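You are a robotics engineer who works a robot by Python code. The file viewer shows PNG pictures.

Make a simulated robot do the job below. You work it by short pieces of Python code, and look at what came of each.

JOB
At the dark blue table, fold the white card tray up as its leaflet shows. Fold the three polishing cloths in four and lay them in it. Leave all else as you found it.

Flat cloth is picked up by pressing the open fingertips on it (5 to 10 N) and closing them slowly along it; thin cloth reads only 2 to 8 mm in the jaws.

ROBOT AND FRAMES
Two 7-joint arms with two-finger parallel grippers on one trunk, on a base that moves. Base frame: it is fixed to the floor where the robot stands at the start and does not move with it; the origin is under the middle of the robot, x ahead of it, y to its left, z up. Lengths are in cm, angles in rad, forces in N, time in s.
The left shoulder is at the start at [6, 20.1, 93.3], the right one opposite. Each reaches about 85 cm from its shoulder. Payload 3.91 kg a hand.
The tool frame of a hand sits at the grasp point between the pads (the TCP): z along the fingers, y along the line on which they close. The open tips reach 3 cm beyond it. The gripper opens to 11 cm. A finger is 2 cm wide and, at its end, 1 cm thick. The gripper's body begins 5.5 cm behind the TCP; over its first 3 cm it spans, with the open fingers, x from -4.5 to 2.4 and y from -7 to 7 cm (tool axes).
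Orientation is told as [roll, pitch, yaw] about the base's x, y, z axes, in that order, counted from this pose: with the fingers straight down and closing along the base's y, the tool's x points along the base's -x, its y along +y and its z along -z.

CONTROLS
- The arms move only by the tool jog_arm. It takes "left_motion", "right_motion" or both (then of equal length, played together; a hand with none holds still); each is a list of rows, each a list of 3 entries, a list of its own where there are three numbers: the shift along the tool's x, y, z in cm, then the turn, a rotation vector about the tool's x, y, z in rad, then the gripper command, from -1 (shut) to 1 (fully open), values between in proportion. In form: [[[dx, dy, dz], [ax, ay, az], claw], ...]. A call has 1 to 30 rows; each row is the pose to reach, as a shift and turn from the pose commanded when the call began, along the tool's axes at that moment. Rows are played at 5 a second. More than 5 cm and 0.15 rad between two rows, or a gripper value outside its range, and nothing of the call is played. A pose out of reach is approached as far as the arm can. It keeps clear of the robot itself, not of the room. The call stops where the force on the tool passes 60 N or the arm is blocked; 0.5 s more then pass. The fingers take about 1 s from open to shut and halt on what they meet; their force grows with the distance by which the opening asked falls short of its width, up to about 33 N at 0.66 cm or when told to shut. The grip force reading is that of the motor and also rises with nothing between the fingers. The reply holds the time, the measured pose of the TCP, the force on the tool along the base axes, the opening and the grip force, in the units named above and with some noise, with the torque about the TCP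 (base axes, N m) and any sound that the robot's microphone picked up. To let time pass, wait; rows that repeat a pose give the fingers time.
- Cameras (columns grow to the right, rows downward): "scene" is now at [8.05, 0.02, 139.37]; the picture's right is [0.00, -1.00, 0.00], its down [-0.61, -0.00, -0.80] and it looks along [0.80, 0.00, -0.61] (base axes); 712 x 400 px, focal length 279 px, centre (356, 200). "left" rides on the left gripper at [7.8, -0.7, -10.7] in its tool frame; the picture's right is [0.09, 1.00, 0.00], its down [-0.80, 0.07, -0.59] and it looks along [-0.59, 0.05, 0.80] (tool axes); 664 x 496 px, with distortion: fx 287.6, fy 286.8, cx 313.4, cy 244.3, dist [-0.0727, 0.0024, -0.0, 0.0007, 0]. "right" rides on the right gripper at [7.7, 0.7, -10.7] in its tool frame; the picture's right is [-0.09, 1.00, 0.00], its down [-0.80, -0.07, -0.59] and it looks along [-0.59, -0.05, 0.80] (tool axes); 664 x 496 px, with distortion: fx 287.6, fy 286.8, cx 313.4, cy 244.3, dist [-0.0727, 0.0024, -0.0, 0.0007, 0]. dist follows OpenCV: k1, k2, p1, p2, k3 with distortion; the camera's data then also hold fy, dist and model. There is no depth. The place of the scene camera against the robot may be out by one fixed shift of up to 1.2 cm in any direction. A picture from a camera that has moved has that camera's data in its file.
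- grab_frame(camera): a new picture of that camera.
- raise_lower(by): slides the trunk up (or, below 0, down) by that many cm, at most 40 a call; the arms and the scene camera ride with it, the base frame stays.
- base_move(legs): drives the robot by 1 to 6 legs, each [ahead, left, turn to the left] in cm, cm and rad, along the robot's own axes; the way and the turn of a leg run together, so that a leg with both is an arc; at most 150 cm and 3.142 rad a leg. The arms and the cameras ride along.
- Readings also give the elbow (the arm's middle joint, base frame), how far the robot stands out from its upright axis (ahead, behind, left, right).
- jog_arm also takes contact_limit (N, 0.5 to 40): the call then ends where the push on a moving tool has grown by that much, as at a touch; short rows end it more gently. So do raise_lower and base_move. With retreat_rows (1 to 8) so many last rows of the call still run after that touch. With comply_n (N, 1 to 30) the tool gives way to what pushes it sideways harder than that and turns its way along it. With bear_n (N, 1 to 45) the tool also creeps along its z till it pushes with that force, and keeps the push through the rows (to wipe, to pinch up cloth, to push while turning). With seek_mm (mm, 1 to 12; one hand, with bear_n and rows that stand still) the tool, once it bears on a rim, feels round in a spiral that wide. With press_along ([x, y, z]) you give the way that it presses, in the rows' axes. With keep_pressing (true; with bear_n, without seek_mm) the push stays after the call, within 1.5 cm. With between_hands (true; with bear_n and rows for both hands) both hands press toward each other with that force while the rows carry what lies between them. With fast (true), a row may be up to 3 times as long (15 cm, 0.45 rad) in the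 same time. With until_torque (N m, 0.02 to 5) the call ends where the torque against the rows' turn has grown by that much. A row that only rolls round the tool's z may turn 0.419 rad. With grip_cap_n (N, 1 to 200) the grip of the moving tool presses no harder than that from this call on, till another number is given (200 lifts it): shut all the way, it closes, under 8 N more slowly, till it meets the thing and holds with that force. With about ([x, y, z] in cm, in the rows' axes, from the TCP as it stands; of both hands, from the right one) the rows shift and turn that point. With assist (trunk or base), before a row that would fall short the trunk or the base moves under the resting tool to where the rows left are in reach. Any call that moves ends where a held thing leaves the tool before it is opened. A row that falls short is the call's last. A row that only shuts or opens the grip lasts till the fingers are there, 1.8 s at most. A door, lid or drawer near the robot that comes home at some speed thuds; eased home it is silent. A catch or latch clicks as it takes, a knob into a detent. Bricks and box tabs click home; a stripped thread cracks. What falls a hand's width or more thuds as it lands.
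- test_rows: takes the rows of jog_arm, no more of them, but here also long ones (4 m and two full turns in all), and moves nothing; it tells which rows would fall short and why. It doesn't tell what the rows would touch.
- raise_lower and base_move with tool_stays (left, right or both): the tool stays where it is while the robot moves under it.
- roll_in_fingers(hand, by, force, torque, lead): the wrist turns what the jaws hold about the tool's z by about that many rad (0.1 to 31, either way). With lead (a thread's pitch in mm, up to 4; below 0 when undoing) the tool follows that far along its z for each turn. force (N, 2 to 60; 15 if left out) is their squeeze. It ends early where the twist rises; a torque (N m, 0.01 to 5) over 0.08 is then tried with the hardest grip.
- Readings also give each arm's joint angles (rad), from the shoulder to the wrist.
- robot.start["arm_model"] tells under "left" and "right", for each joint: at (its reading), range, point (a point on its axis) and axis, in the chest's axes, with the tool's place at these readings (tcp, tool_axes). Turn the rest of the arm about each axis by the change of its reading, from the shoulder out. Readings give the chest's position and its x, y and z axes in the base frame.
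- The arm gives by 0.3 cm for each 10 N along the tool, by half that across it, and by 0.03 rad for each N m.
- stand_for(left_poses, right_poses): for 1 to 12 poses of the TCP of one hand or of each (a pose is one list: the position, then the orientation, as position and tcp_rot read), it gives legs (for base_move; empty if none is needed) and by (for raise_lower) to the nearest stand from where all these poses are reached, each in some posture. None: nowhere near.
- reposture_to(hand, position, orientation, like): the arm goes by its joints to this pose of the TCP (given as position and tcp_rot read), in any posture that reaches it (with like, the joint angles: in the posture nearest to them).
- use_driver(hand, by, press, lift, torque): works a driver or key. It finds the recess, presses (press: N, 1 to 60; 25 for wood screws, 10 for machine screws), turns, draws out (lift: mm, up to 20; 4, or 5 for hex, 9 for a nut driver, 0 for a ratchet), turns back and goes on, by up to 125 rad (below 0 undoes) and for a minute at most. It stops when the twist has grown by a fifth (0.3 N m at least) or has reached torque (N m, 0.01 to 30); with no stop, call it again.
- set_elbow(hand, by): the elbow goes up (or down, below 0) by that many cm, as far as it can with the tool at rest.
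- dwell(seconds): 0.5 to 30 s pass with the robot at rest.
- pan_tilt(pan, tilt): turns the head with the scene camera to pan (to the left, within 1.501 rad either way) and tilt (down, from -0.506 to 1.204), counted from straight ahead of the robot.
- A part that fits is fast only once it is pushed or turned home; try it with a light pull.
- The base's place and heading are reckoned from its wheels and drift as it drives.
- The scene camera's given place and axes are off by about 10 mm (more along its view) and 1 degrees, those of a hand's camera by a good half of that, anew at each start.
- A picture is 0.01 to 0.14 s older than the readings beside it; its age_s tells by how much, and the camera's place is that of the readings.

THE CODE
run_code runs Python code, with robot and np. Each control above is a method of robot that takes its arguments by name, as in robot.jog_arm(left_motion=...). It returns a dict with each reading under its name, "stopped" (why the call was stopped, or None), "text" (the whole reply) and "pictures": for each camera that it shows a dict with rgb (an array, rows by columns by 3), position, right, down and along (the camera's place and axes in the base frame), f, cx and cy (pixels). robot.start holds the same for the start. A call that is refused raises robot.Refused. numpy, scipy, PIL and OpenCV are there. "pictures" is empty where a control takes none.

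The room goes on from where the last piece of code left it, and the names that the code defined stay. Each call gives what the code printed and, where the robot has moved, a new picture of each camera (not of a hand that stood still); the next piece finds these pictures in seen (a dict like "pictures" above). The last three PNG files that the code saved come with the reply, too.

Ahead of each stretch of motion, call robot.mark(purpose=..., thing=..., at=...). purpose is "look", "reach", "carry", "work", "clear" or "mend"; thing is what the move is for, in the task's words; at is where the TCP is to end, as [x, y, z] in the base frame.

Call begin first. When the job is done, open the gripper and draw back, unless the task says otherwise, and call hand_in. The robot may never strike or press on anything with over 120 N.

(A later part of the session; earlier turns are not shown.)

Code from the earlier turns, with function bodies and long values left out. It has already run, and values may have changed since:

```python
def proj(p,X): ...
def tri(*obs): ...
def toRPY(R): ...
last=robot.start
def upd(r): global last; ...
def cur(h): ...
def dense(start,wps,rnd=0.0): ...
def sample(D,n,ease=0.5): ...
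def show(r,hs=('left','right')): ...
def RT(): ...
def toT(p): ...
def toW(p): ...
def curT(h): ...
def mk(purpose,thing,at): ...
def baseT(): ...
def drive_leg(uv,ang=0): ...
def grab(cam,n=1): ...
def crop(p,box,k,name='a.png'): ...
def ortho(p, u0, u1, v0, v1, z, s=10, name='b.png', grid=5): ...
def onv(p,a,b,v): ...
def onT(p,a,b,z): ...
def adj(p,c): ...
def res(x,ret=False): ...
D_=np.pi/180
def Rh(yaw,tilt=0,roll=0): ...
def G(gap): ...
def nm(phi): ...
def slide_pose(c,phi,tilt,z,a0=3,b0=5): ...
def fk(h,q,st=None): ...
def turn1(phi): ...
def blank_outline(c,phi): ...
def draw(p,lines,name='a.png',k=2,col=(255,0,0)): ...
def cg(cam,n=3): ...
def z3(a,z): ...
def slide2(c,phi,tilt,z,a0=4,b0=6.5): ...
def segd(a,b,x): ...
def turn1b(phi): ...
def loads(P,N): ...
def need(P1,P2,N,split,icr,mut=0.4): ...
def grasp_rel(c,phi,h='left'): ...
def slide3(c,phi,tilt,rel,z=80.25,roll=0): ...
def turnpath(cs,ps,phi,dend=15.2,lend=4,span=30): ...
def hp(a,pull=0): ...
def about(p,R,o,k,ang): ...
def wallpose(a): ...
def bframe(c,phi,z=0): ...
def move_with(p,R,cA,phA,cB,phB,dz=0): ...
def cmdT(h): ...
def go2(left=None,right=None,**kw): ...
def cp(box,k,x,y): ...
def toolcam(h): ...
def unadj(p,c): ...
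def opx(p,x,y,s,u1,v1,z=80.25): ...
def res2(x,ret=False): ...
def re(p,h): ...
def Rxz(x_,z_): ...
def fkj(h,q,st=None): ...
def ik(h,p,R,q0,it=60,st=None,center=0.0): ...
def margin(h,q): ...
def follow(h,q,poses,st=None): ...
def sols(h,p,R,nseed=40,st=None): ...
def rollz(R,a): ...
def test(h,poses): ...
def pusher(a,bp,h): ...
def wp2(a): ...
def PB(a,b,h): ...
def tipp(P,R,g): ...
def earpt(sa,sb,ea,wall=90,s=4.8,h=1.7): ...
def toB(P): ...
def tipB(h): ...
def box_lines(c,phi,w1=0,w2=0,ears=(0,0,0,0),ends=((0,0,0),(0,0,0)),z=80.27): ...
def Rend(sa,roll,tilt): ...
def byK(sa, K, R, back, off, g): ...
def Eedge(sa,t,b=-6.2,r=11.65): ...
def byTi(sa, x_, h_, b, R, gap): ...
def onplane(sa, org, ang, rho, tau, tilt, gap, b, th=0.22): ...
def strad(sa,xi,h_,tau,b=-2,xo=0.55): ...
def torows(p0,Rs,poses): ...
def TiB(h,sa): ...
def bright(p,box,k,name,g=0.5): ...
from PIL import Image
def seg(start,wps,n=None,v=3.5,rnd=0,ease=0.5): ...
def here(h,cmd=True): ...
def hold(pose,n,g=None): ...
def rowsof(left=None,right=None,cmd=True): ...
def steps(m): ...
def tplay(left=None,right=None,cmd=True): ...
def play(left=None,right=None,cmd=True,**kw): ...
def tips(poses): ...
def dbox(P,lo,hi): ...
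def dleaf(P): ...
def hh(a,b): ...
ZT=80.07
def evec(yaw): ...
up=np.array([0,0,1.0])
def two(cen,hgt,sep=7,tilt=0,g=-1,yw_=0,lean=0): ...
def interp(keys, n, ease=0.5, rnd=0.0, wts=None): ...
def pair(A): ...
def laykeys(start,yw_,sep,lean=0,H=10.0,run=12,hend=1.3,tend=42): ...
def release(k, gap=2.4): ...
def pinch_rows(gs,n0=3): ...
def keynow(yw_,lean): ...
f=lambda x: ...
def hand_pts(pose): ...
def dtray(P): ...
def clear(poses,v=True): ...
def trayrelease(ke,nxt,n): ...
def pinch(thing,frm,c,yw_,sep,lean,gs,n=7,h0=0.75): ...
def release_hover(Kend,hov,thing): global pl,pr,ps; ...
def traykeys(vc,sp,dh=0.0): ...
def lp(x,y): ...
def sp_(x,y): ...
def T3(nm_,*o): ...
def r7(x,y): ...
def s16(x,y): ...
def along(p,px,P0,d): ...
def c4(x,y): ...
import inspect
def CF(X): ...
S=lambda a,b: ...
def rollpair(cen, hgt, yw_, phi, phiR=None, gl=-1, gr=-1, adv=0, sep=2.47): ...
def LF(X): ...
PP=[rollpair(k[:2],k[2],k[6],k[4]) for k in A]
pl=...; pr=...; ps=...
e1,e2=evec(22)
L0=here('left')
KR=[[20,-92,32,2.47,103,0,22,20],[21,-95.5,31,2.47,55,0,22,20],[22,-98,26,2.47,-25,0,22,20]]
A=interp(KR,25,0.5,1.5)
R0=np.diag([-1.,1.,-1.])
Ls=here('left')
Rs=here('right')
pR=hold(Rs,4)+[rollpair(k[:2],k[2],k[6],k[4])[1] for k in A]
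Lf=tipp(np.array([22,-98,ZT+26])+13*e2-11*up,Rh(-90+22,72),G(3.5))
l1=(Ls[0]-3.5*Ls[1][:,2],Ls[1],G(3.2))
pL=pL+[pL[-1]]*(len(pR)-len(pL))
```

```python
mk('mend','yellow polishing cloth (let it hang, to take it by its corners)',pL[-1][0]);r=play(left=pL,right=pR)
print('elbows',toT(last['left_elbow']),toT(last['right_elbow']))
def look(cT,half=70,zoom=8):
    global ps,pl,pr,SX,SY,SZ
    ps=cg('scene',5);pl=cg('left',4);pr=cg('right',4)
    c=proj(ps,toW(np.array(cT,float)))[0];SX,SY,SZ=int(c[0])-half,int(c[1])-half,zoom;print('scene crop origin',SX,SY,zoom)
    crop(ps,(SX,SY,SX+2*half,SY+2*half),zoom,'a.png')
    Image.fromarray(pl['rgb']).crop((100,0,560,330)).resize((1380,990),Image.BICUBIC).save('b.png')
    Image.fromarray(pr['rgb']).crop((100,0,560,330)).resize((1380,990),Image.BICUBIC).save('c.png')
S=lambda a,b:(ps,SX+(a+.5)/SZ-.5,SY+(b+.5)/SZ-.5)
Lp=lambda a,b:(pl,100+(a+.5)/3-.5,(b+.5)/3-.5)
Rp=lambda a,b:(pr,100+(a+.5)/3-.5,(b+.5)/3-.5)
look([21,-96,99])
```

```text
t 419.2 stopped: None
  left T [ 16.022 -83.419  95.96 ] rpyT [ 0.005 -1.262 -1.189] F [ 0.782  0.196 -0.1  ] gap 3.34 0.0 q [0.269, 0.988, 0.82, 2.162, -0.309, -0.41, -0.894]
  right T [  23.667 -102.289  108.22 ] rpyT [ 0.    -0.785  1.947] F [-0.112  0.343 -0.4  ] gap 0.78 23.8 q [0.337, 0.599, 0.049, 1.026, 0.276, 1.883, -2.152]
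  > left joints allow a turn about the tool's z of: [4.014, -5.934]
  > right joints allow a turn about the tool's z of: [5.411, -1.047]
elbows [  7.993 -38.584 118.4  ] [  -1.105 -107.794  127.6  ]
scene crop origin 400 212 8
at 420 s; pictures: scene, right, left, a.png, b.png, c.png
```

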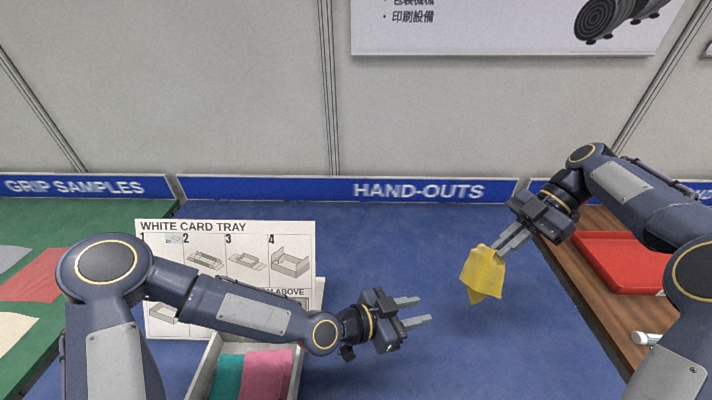

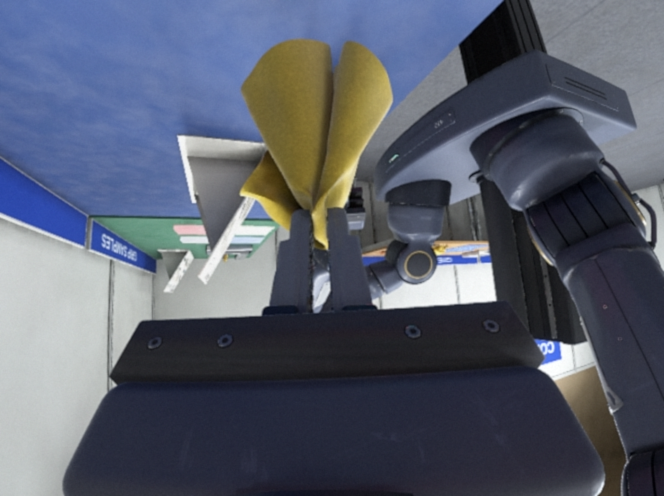

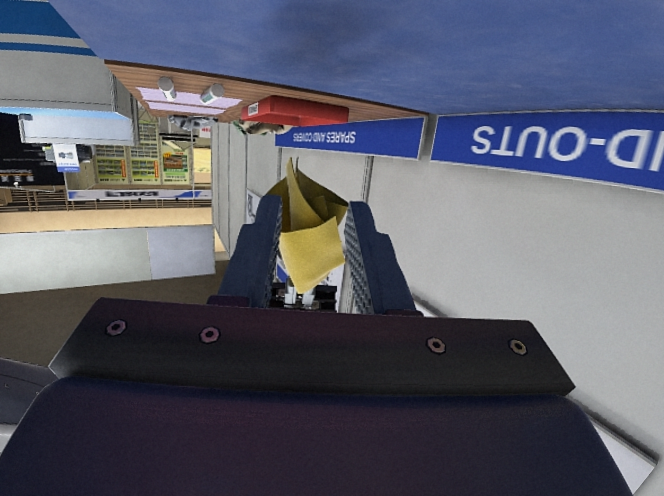

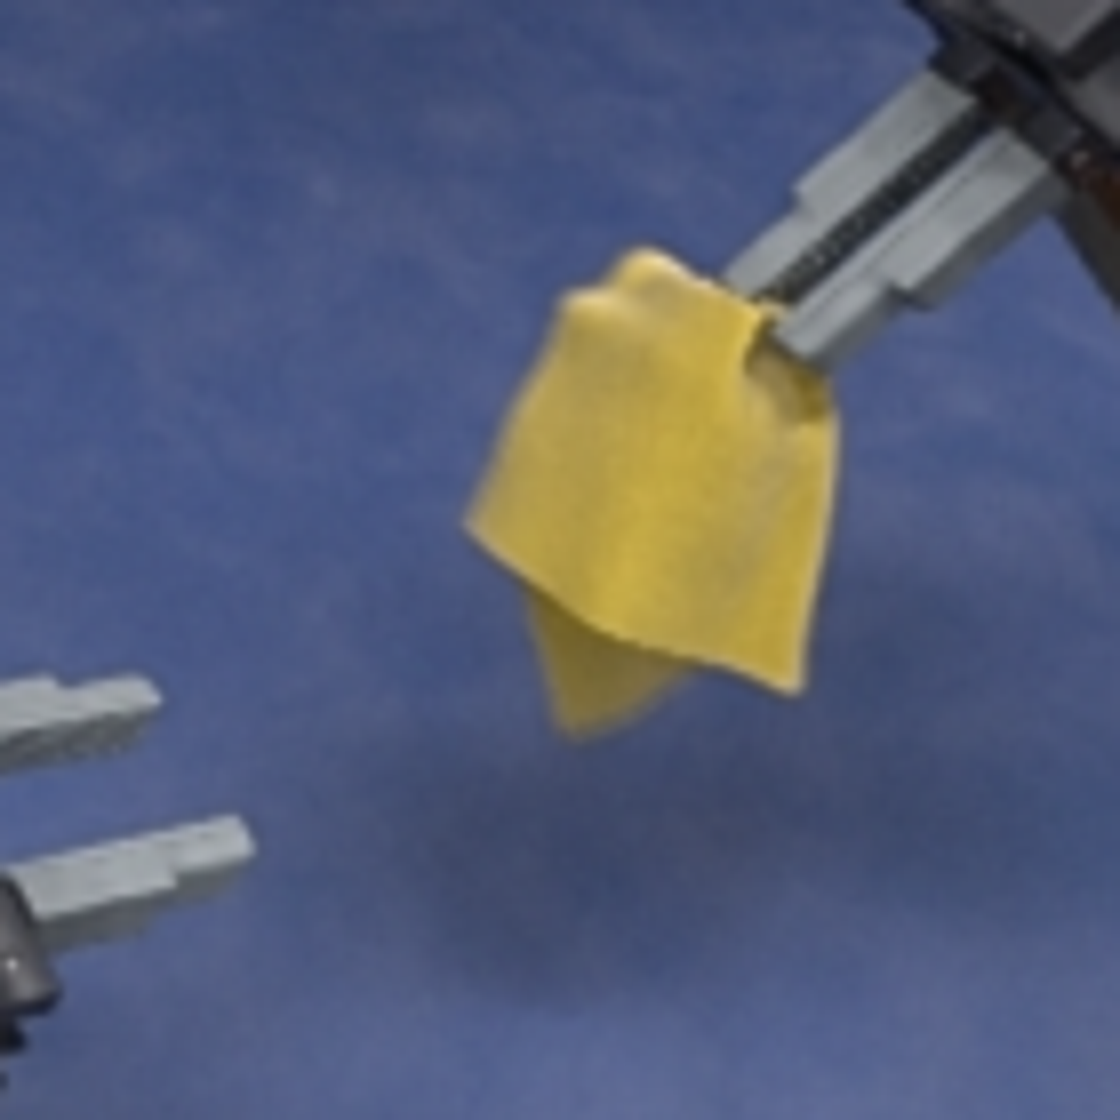

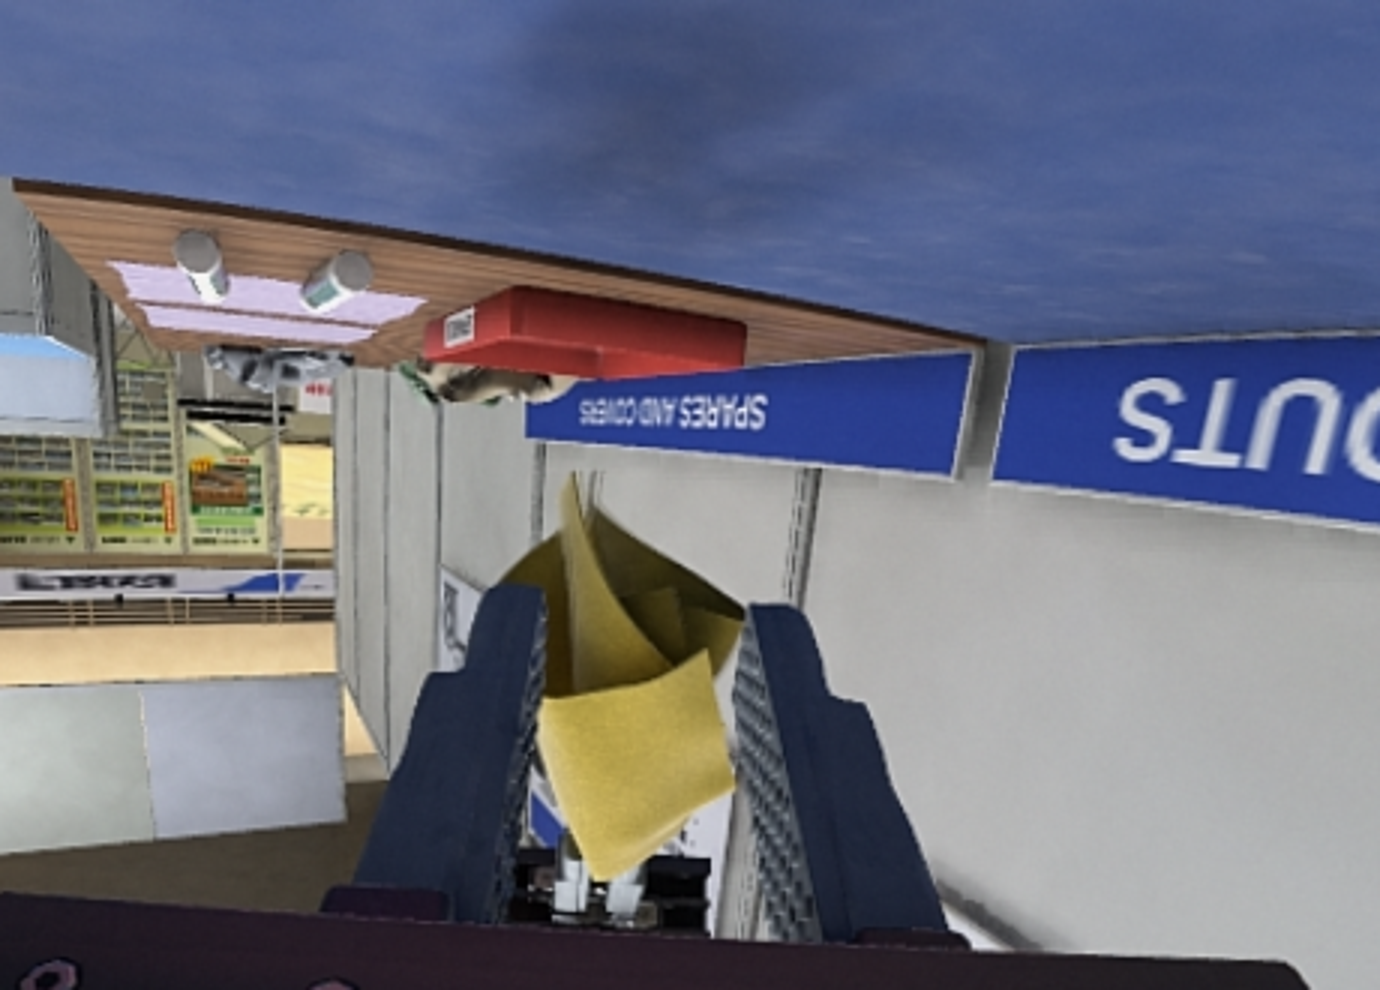

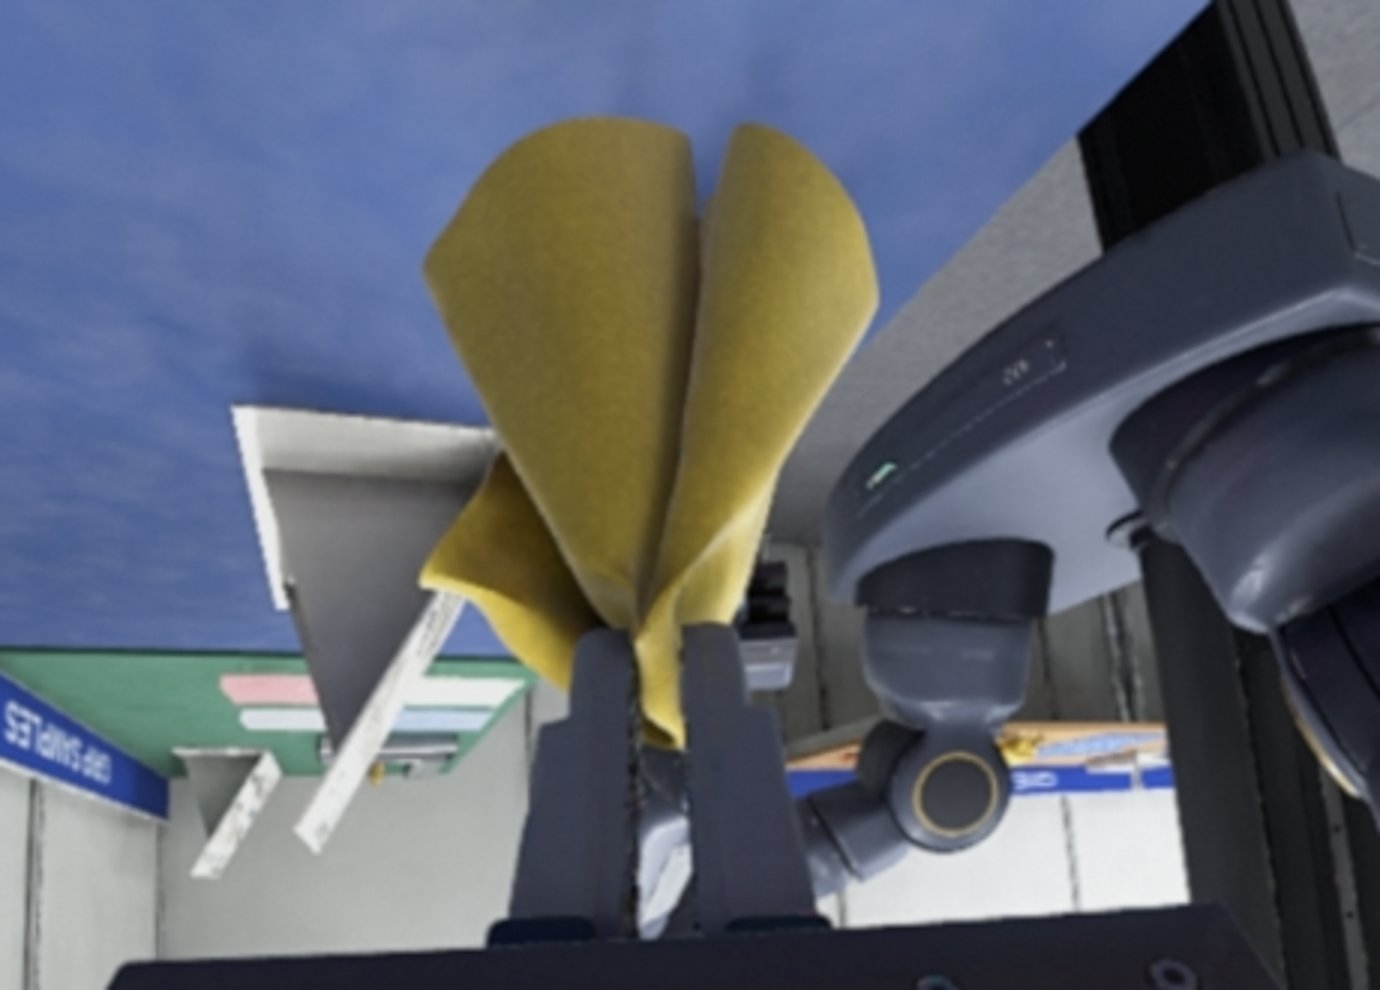

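```python
pRt,RRt=curT('right');c0=pRt+3*RRt[:,2];print(c0)
def CF(X): d=X-c0;return np.round([d@e1,d@e2,d[2]],1)
pl=cg('left',10)
im=np.clip((pl['rgb']/255.)**0.7*255,0,255).astype(np.uint8)
Image.fromarray(im).crop((255,145,365,305)).resize((880,1280),Image.BICUBIC).save('a.png')
for nm_,o in (('near outer a',(S(468,525),Lp(710,650))),('near outer b',(S(468,525),Lp(543,700))),('lowest',(S(575,742),Lp(573,472))),('lowest2',(S(575,742),Lp(597,510))),('far outer?',(Lp(735,788),Rp(420,578))),('far outer? b',(Lp(710,650),Rp(420,578))),('s top',(S(565,295),Lp(735,788))),('s top2',(S(640,250),Lp(735,788))),('s top3',(S(565,295),Lp(600,880))),('cone',(S(800,695),Rp(878,290)))):
    print('   ',CF(T3(nm_,*o)))
```

```text
[  22.888 -100.317  106.098]
near outer a [ 23.348 -94.481  97.419] [0.13, 0.13]
    [ 2.6  5.2 -8.7]
near outer b [ 19.739 -93.918  99.556] [1.89, 1.89]
    [-0.5  7.1 -6.5]
lowest [ 19.711 -97.37   92.677] [0.04, 0.04]
    [ -1.8   3.9 -13.4]
lowest2 [ 19.81  -96.907  93.477] [0.51, 0.51]
    [ -1.6   4.3 -12.6]
far outer? [ 27.118 -98.37  103.71 ] [0.03, 0.03]
    [ 4.7  0.2 -2.4]
far outer? b [ 26.615 -98.797 101.128] [2.65, 2.65]
    [ 4.  0. -5.]
s top [ 26.493 -96.907 103.166] [0.27, 0.27]
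    [ 4.6  1.8 -2.9]
s top2 [ 27.58  -98.968 103.995] [0.08, 0.08]
    [ 4.9 -0.5 -2.1]
s top3 [ 22.229 -95.623 106.292] [1.53, 1.53]
    [1.1 4.6 0.2]
cone [  17.774 -101.35    97.822] [0.13, 0.13]
    [-5.1  1.  -8.3]
at 420 s; pictures: a.png
```

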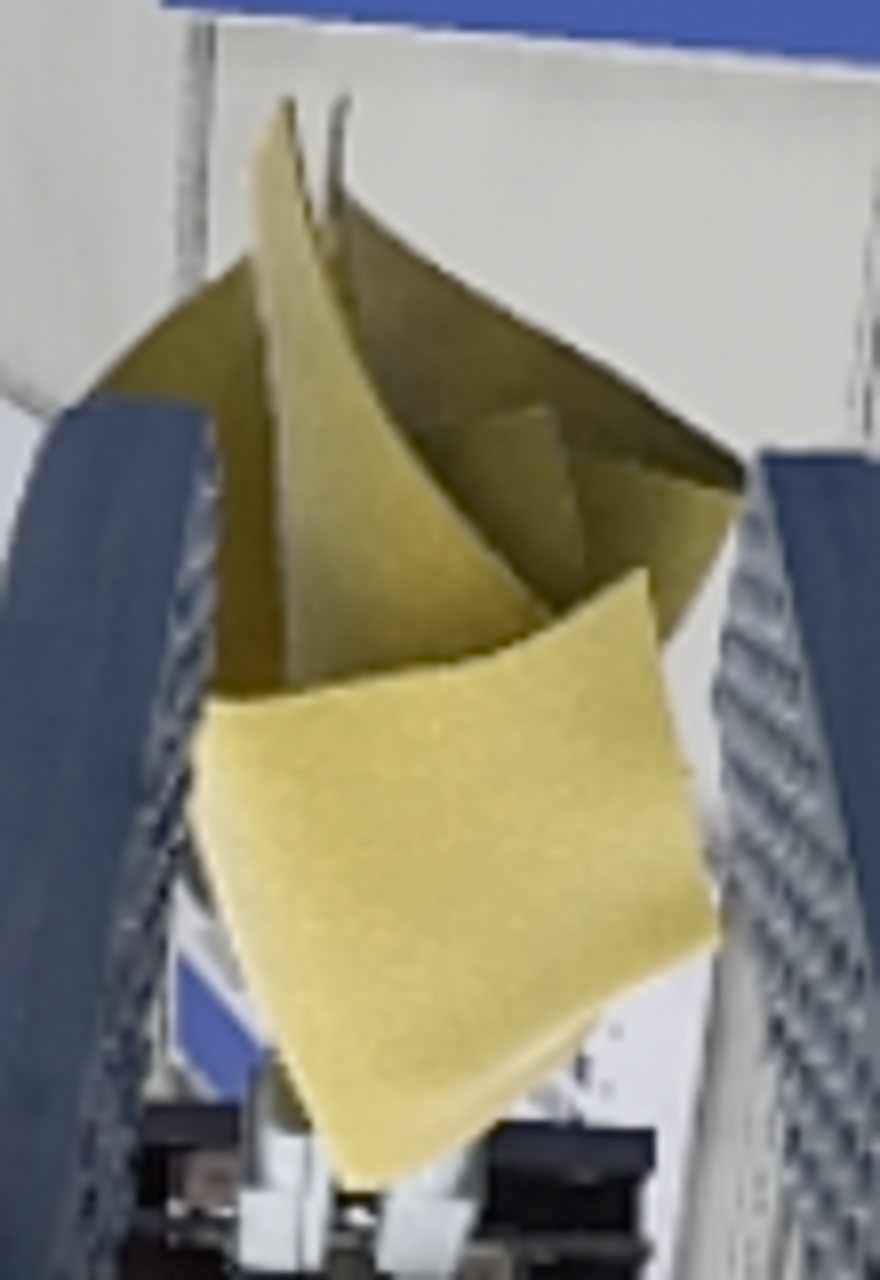

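```python
L8=lambda a,b:(pl,255+(a+.5)/8-.5,145+(b+.5)/8-.5)
def poly(pts,n=60):
    pts=np.array(pts,float);d=np.r_[0,np.cumsum(np.linalg.norm(np.diff(pts,axis=0),axis=1))];s=np.linspace(0,d[-1],n)
    return np.stack([np.interp(s,d,pts[:,j]) for j in(0,1)],1)
sc_t=poly([(468,525),(525,580),(600,630),(690,660),(800,695)]);sc_s=poly([(468,525),(515,400),(565,295)])
def match(o,curve):
    b=min((tri(o,S(*q)) for q in curve),key=lambda x:max(x[1]));return toT(b[0]),b[1]
Ac=T3('A',S(468,525),L8(645,570));print(CF(Ac))
for q in[(550,620),(430,668),(300,692),(205,705)]: X,e=match(L8(*q),sc_t);print('t',CF(X),e)
for q in[(665,670),(692,790),(718,940)]: X,e=match(L8(*q),sc_s);print('s',CF(X),e)
for ywR in(50,60,70,80):
  for leanR in(45,30):
    b=tipp(np.array([15,-108,ZT+30]),Rh(90+ywR,leanR),-1)
    print(ywR,leanR,robot.test_rows(**rowsof(None,[b]))['text'][:160].replace('\n',' | '))
for ywL in(0,-10,-20):
    a=tipp(np.array([12,-102,ZT+21]),Rh(-90+ywL,100),G(4))
    print(ywL,a[0]-27*a[1][:,2],robot.test_rows(**rowsof([a],None))['text'][:160].replace('\n',' | '))
```

```text
A [ 23.301 -94.507  97.404] [0.18, 0.18]
[ 2.6  5.2 -8.7]
t [ 1.3  5.4 -8.2] [0.03, 0.03]
t [ 0.1  5.7 -7.6] [0.02, 0.02]
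t [-1.3  5.5 -7.2] [0.02, 0.02]
t [-2.4  5.3 -6.9] [0.02, 0.02]
s [ 2.7  5.2 -7.6] [0.01, 0.01]
s [ 3.3  4.4 -6. ] [0.01, 0.01]
s [ 4.1  3.2 -3.6] [0.01, 0.01]
50 45 right hand would fall short: row 1 (row 1: joint 6 at its end (1 is at the shoulder); short by 7.5 cm and 0.349 rad; the last pose is in reach with the trunk mo
50 30 every row is in reach
60 45 right hand would fall short: row 1 (row 1: joint 6 at its end (1 is at the shoulder); short by 7.9 cm and 0.506 rad; no clear posture reaches the last pose from
60 30 right hand would fall short: row 1 (row 1: joint 6 at its end (1 is at the shoulder); short by 5.6 cm and 0.367 rad; the last pose is in reach with the trunk mo
70 45 right hand would fall short: row 1 (row 1: joint 6 at its end (1 is at the shoulder); short by 8.0 cm and 0.663 rad; no clear posture reaches the last pose from
70 30 right hand would fall short: row 1 (row 1: joint 6 at its end (1 is at the shoulder); short by 6.9 cm and 0.576 rad; the last pose is in reach with the trunk mo
80 45 right hand would fall short: row 1 (row 1: joint 6 at its end (1 is at the shoulder); short by 8.1 cm and 0.855 rad; the last pose is in reach with the trunk mo
80 30 right hand would fall short: row 1 (row 1: joint 6 at its end (1 is at the shoulder); short by 7.4 cm and 0.75 rad; the last pose is in reach with the trunk mov
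0 [ 12.    -72.456  95.861] every row is in reach
-10 [ 17.13  -72.905  95.861] every row is in reach
-20 [ 22.105 -74.238  95.861] every row is in reach
at 420 s; pictures: scene
```

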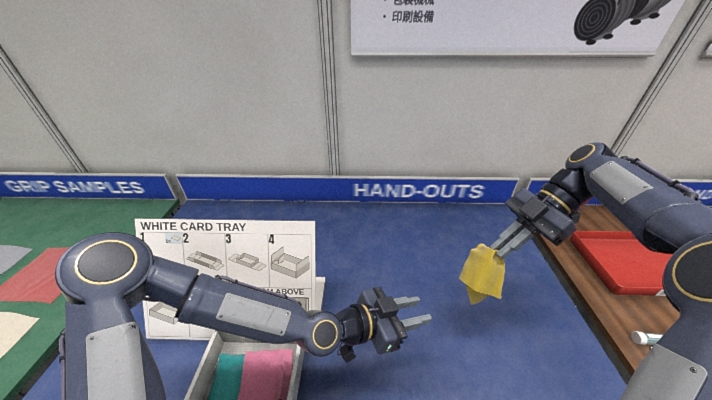

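```python
for pos in((8,-100,27),(8,-108,27),(14,-100,25),(5,-96,26)):
  out=[]
  for ywR,leanR in((50,45),(55,38),(60,38),(65,35),(70,30),(80,25)):
    b=tipp(np.array([pos[0],pos[1],ZT+pos[2]]),Rh(90+ywR,leanR),-1)
    t=robot.test_rows(**rowsof(None,[b]))['text'];out.append((ywR,leanR,'ok' if 'every row' in t else t[t.find('short by'):t.find('short by')+32]))
  print(pos,out)
print(robot.start['arm_model']['right'])
```

```text
(8, -100, 27) [(50, 45, 'ok'), (55, 38, 'ok'), (60, 38, 'ok'), (65, 35, 'ok'), (70, 30, 'ok'), (80, 25, 'ok')]
(8, -108, 27) [(50, 45, 'short by 6.3 cm and 0.192 rad; t'), (55, 38, 'ok'), (60, 38, 'ok'), (65, 35, 'ok'), (70, 30, 'ok'), (80, 25, 'ok')]
(14, -100, 25) [(50, 45, 'ok'), (55, 38, 'ok'), (60, 38, 'ok'), (65, 35, 'ok'), (70, 30, 'ok'), (80, 25, 'ok')]
(5, -96, 26) [(50, 45, 'ok'), (55, 38, 'ok'), (60, 38, 'ok'), (65, 35, 'ok'), (70, 30, 'ok'), (80, 25, 'ok')]
{'at': [-0.42848, 0.148, 0.11083, 1.7647, -0.3187, 1.42419, 0.61924], 'range': [[-2.25147, 2.25147], [-1.46608, 2.05949], [-2.56563, 2.56563], [0.03491, 2.6529], [-2.86234, 2.86234], [-2.00713, 2.00713], [-3.00197, 3.00197]], 'point': [[5.88, -14.63, -15.09], [5.86, -20.15, 0.03], [7.21, -23.01, 9.66], [10.35, -29.68, 32.15], [18.4, -23.96, 30.69], [35.52, -11.8, 27.61], [35.52, -11.81, 20.61]], 'axis': [[0.0014, 0.343, -0.9393], [-0.416, 0.8544, 0.3114], [0.1328, -0.2817, 0.9503], [-0.513, 0.8008, 0.3091], [0.8066, 0.5729, -0.1456], [-0.5792, 0.8152, -0.001], [0.001, -0.0005, -1.0]], 'slides': [False, False, False, False, False, False, False], 'tcp': [35.54, -11.81, 7.11], 'tool_axes': [[-1.0, 0.0015, -0.001], [0.0015, 1.0, -0.0005], [0.001, -0.0005, -1.0]]}
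at 420 s; pictures: scene
```

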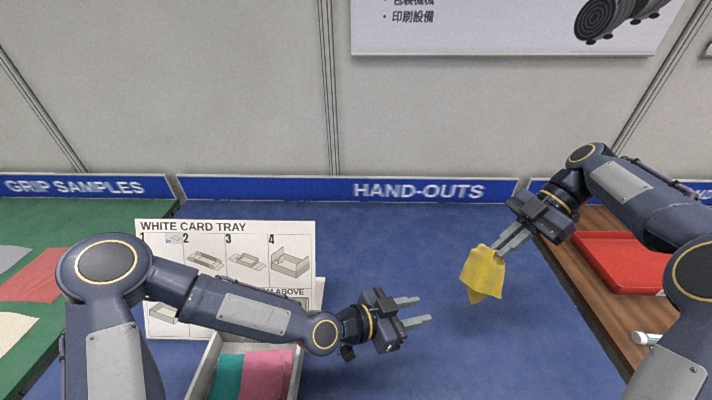

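```python
def frame(z,y):
    z=np.array(z,float);z/=np.linalg.norm(z);y=np.array(y,float);y=y-z*(y@z);y/=np.linalg.norm(y);return np.stack([np.cross(y,z),y,z],1)
tR=np.array([12,-102,ZT+26]);a68,b68=evec(68)
Ap=tR+2.6*a68+4.7*b68-9.0*up
zl=np.array([-np.sin(12*D_),-np.cos(12*D_),0.09]);RL=frame(zl,-(0.93*b68+0.3*up))
print(Ap,toRPY(RL),RL[:,0])
pR=seg(here('right'),[tipp(tR,Rh(90+68,33),-1)],n=18,ease=0.8)
pL=seg(here('left'),[tipp(Ap-4.0*RL[:,2]+0.9*up,RL,G(2.8))],n=18,ease=0.8)
clear(pL);clear(pR);print('hand-hand',min(hh(a,b) for a,b in zip(pL,pR)),'wrist',pL[-1][0]-27*RL[:,2])
if tplay(left=pL,right=pR):
    mk('mend','yellow polishing cloth (take it by a corner)',pL[-1][0]);r=play(left=pL,right=pR)
    print('elbows',toT(last['left_elbow']),toT(last['right_elbow']))
    look(Ap,60,9)
```

```text
[  8.616 -97.829  97.07 ] [-1.842 -1.23   0.047] [-0.334 -0.016 -0.942]
body-table 6.5  fingers-table 14.0  leaflet 9.5  tray 10.9 [17  0 12 10]
body-table 28.1  fingers-table 25.3  leaflet 38.0  tray 45.7 [ 0  0 11  5]
hand-hand 10.458566753301351 wrist [ 15.657 -64.706  94.922]
{'left_motion': (18, np.float64(0.79), np.float64(0.061)), 'right_motion': (18, np.float64(0.82), np.float64(0.067))}
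every row is in reach
t 425.1 stopped: stopped in row 18 (left hand): the arm was blocked (forearm on something outside); the commanded pose is now the measured one
  left T [ 10.155 -90.946  97.3  ] rpyT [-1.803 -1.237  0.018] F [0.  0.  0.1] gap 2.73 0.2 q [0.473, 1.772, 1.271, 1.861, -0.459, 0.325, -1.082]
  right T [  13.54  -102.631  108.55 ] rpyT [-0.002 -0.579  2.759] F [ 0.042 -0.22  -0.9  ] gap 0.76 22.8 q [0.258, 0.38, 0.168, 1.368, -0.211, 1.916, -2.765]
  > left joints allow a turn about the tool's z of: [2.443, -5.411]
  > right joints allow a turn about the tool's z of: [6.283, -0.349]
  > the left forearm leant on something, up to 69 N
  > stops so far: 1
  > stopped in row 18 (left hand): the arm was blocked (forearm on something outside); the commanded pose is now the measured one
elbows [ 10.35  -40.179  92.   ] [  -6.952 -106.053  131.8  ]
scene crop origin 439 286 9
at 426 s; pictures: scene, right, left, a.png, b.png, c.png
```

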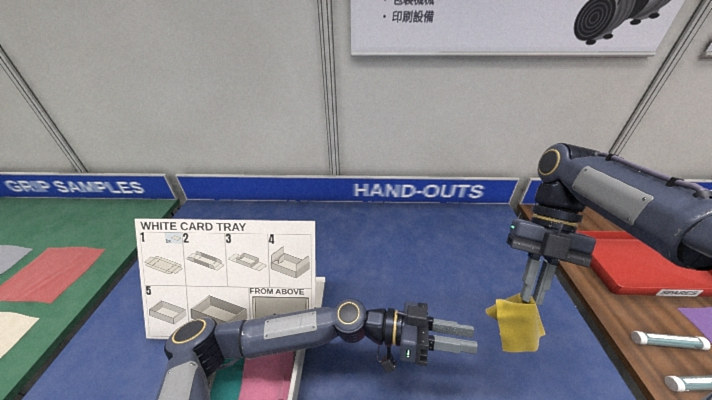

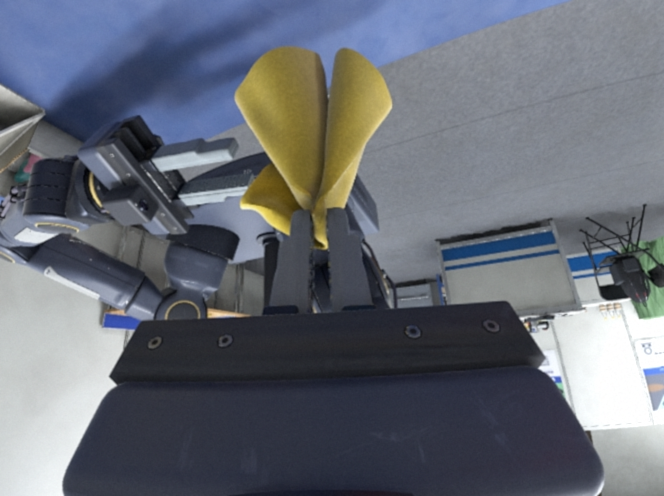

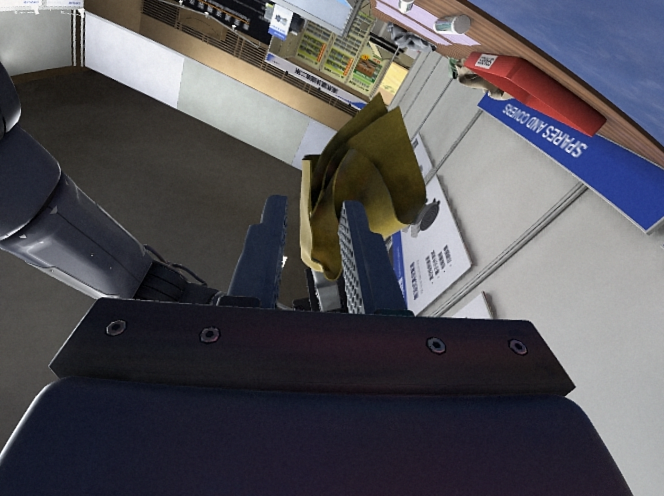

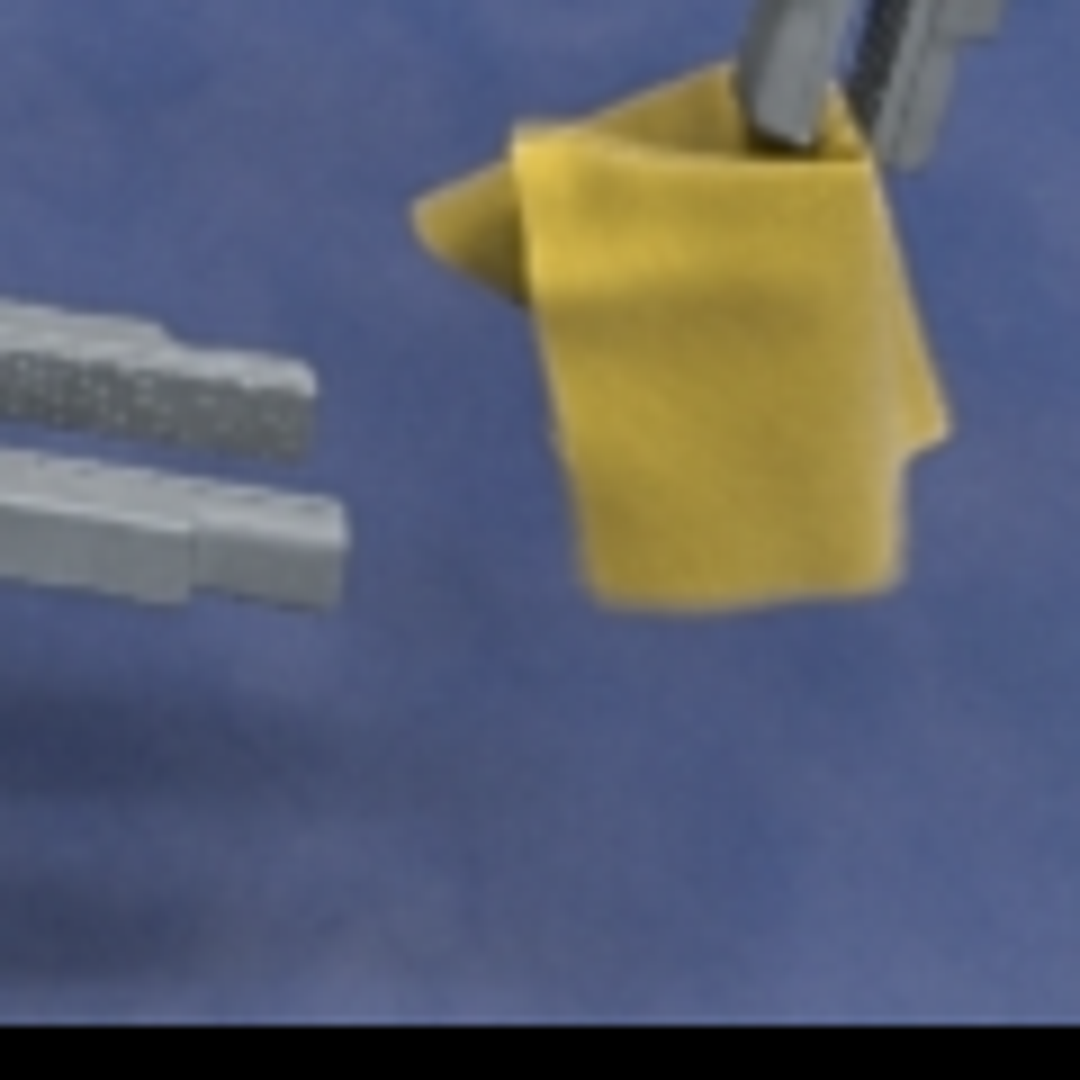

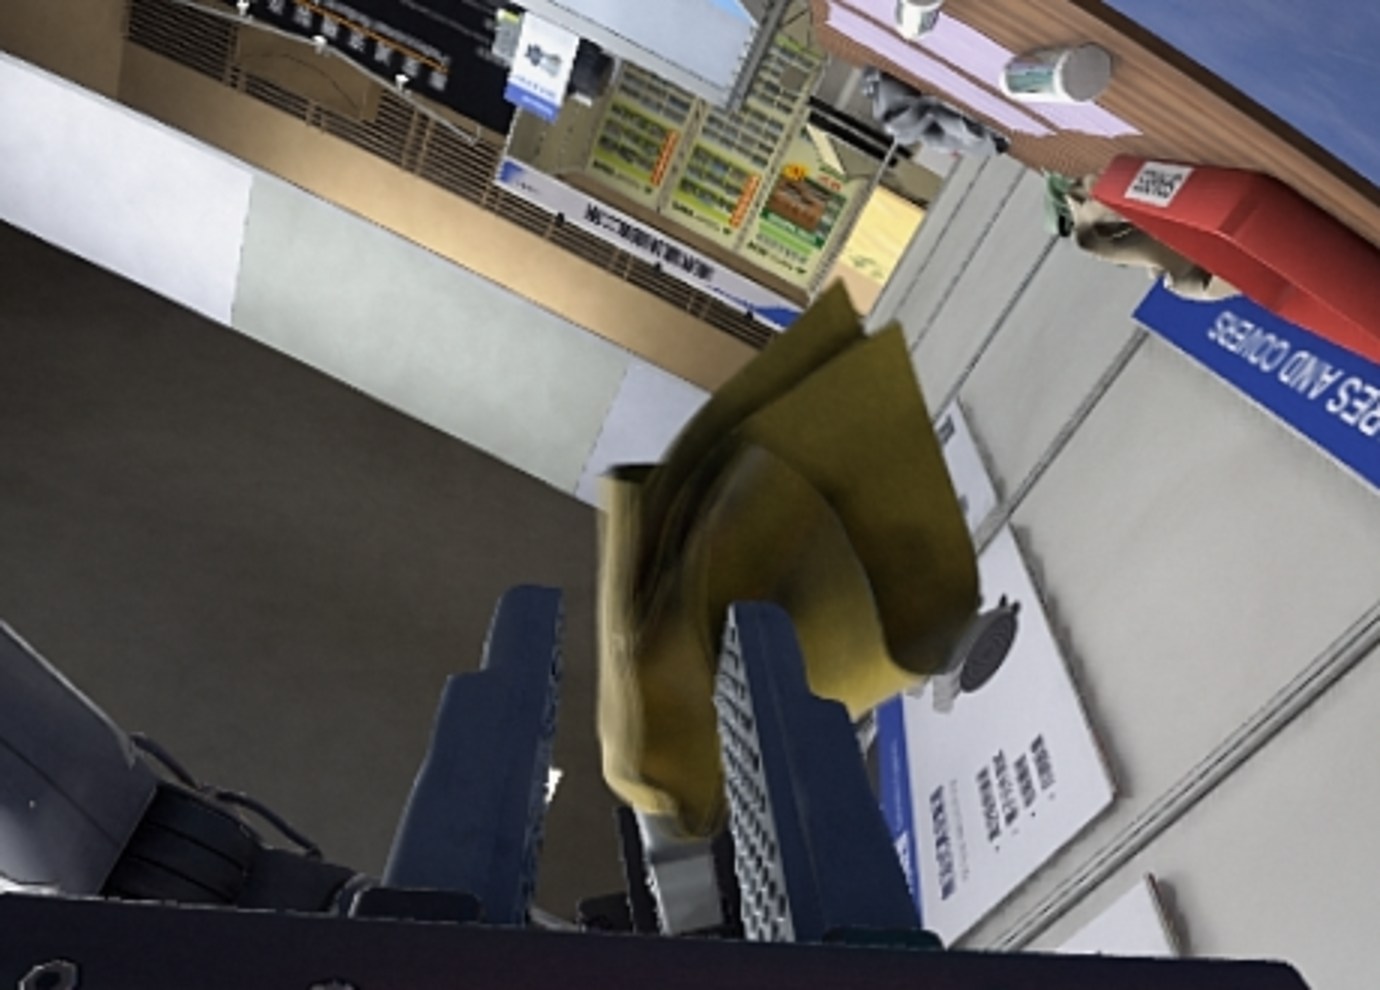

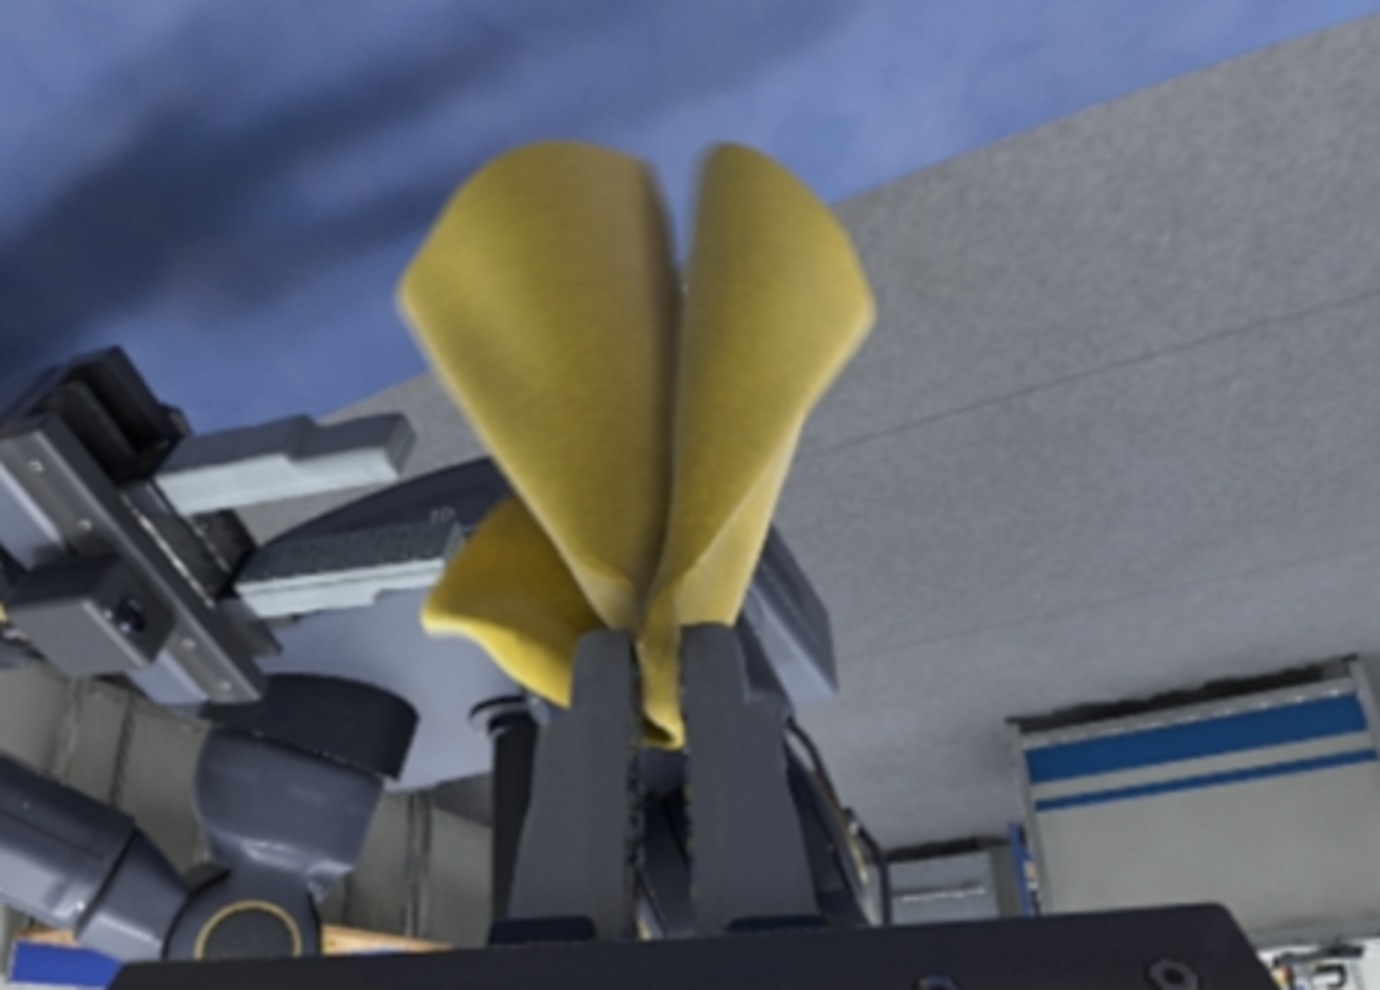

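```python
mk('mend','left forearm (lift it clear of the card tray)',curT('left')[0])
r=upd(robot.set_elbow(hand='left',by=22));show(r)
print('elbows',toT(last['left_elbow']),toT(last['right_elbow']))
ps=cg('scene',6)
crop(ps,(120,200,360,400),5,'a.png')
```

```text
t 428.7 stopped: None
  left T [ 10.128 -90.97   97.32 ] rpyT [-1.798 -1.239  0.012] F [0.316 0.015 0.1  ] gap 2.73 0.1 q [0.089, 1.211, 0.646, 1.859, 1.335, 0.728, -2.482]
  right T [  13.529 -102.67   108.48 ] rpyT [-0.002 -0.579  2.759] F [ 0.042 -0.22  -0.8  ] gap 0.76 23.1 q [0.26, 0.382, 0.169, 1.37, -0.211, 1.915, -2.765]
  > stops so far: 1
elbows [ 12.342 -45.305 113.7  ] [  -6.952 -106.053  131.9  ]
at 429 s; pictures: scene, a.png
```

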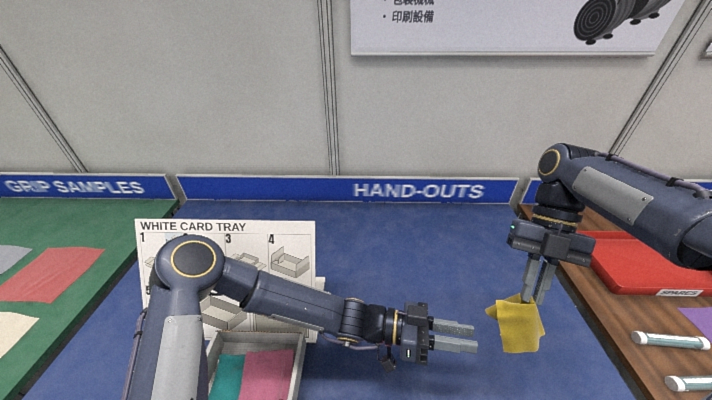

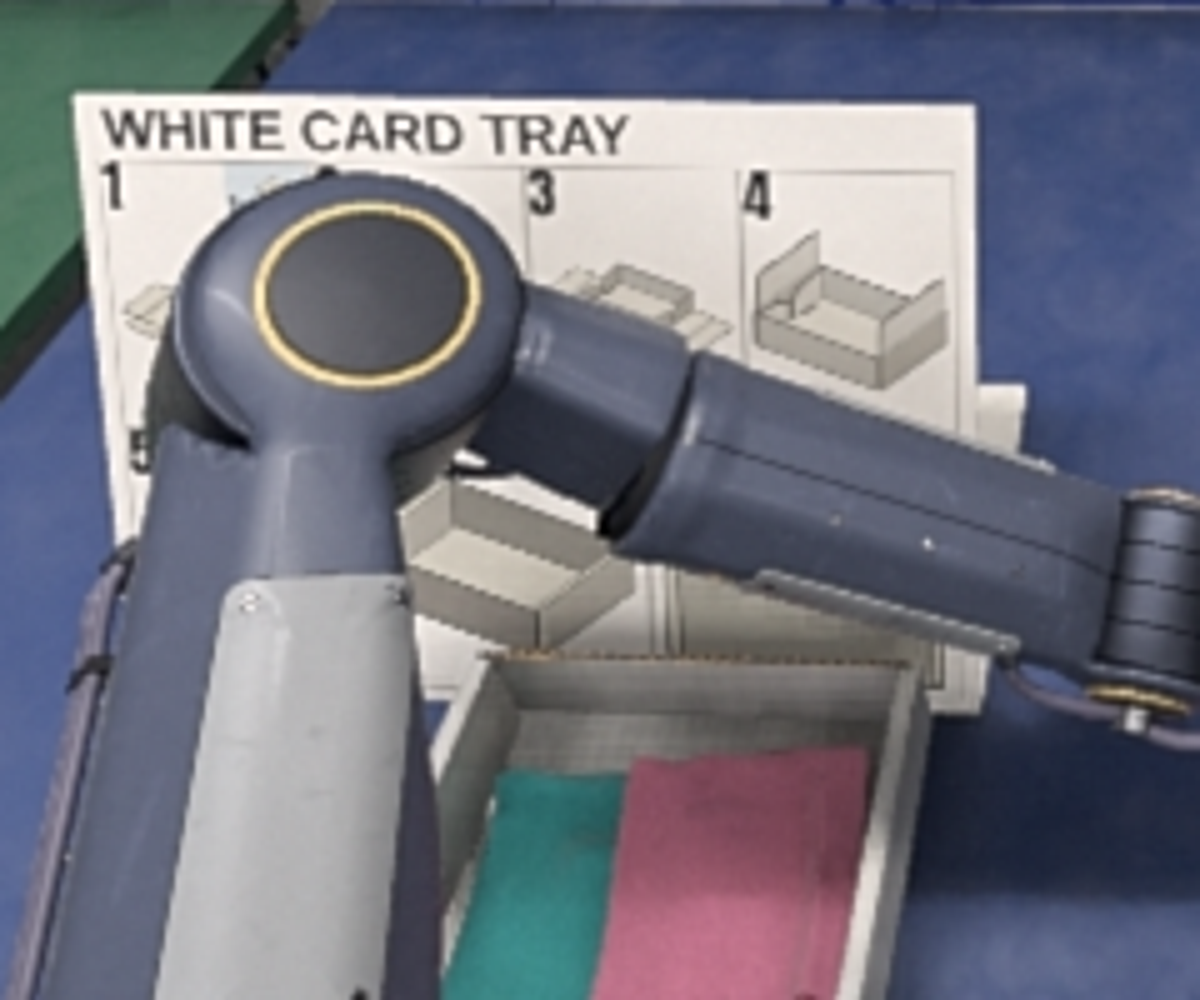

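```python
look(Ap,60,9)
pl=cg('left',10)
im=np.clip((pl['rgb']/255.)**0.6*255,0,255).astype(np.uint8)
Image.fromarray(im).crop((255,85,435,295)).resize((1080,1260),Image.BICUBIC).save('b.png')
L6=lambda a,b:(pl,255+(a+.5)/6-.5,85+(b+.5)/6-.5)
print(np.round((proj(pl,toW(Ap))[0]-[255,85])*6),np.round((proj(ps,toW(Ap))[0]-[SX,SY])*SZ))
```

```text
scene crop origin 439 286 9
[369. 513.] [548. 541.]
at 429 s; pictures: a.png, c.png, b.png
```

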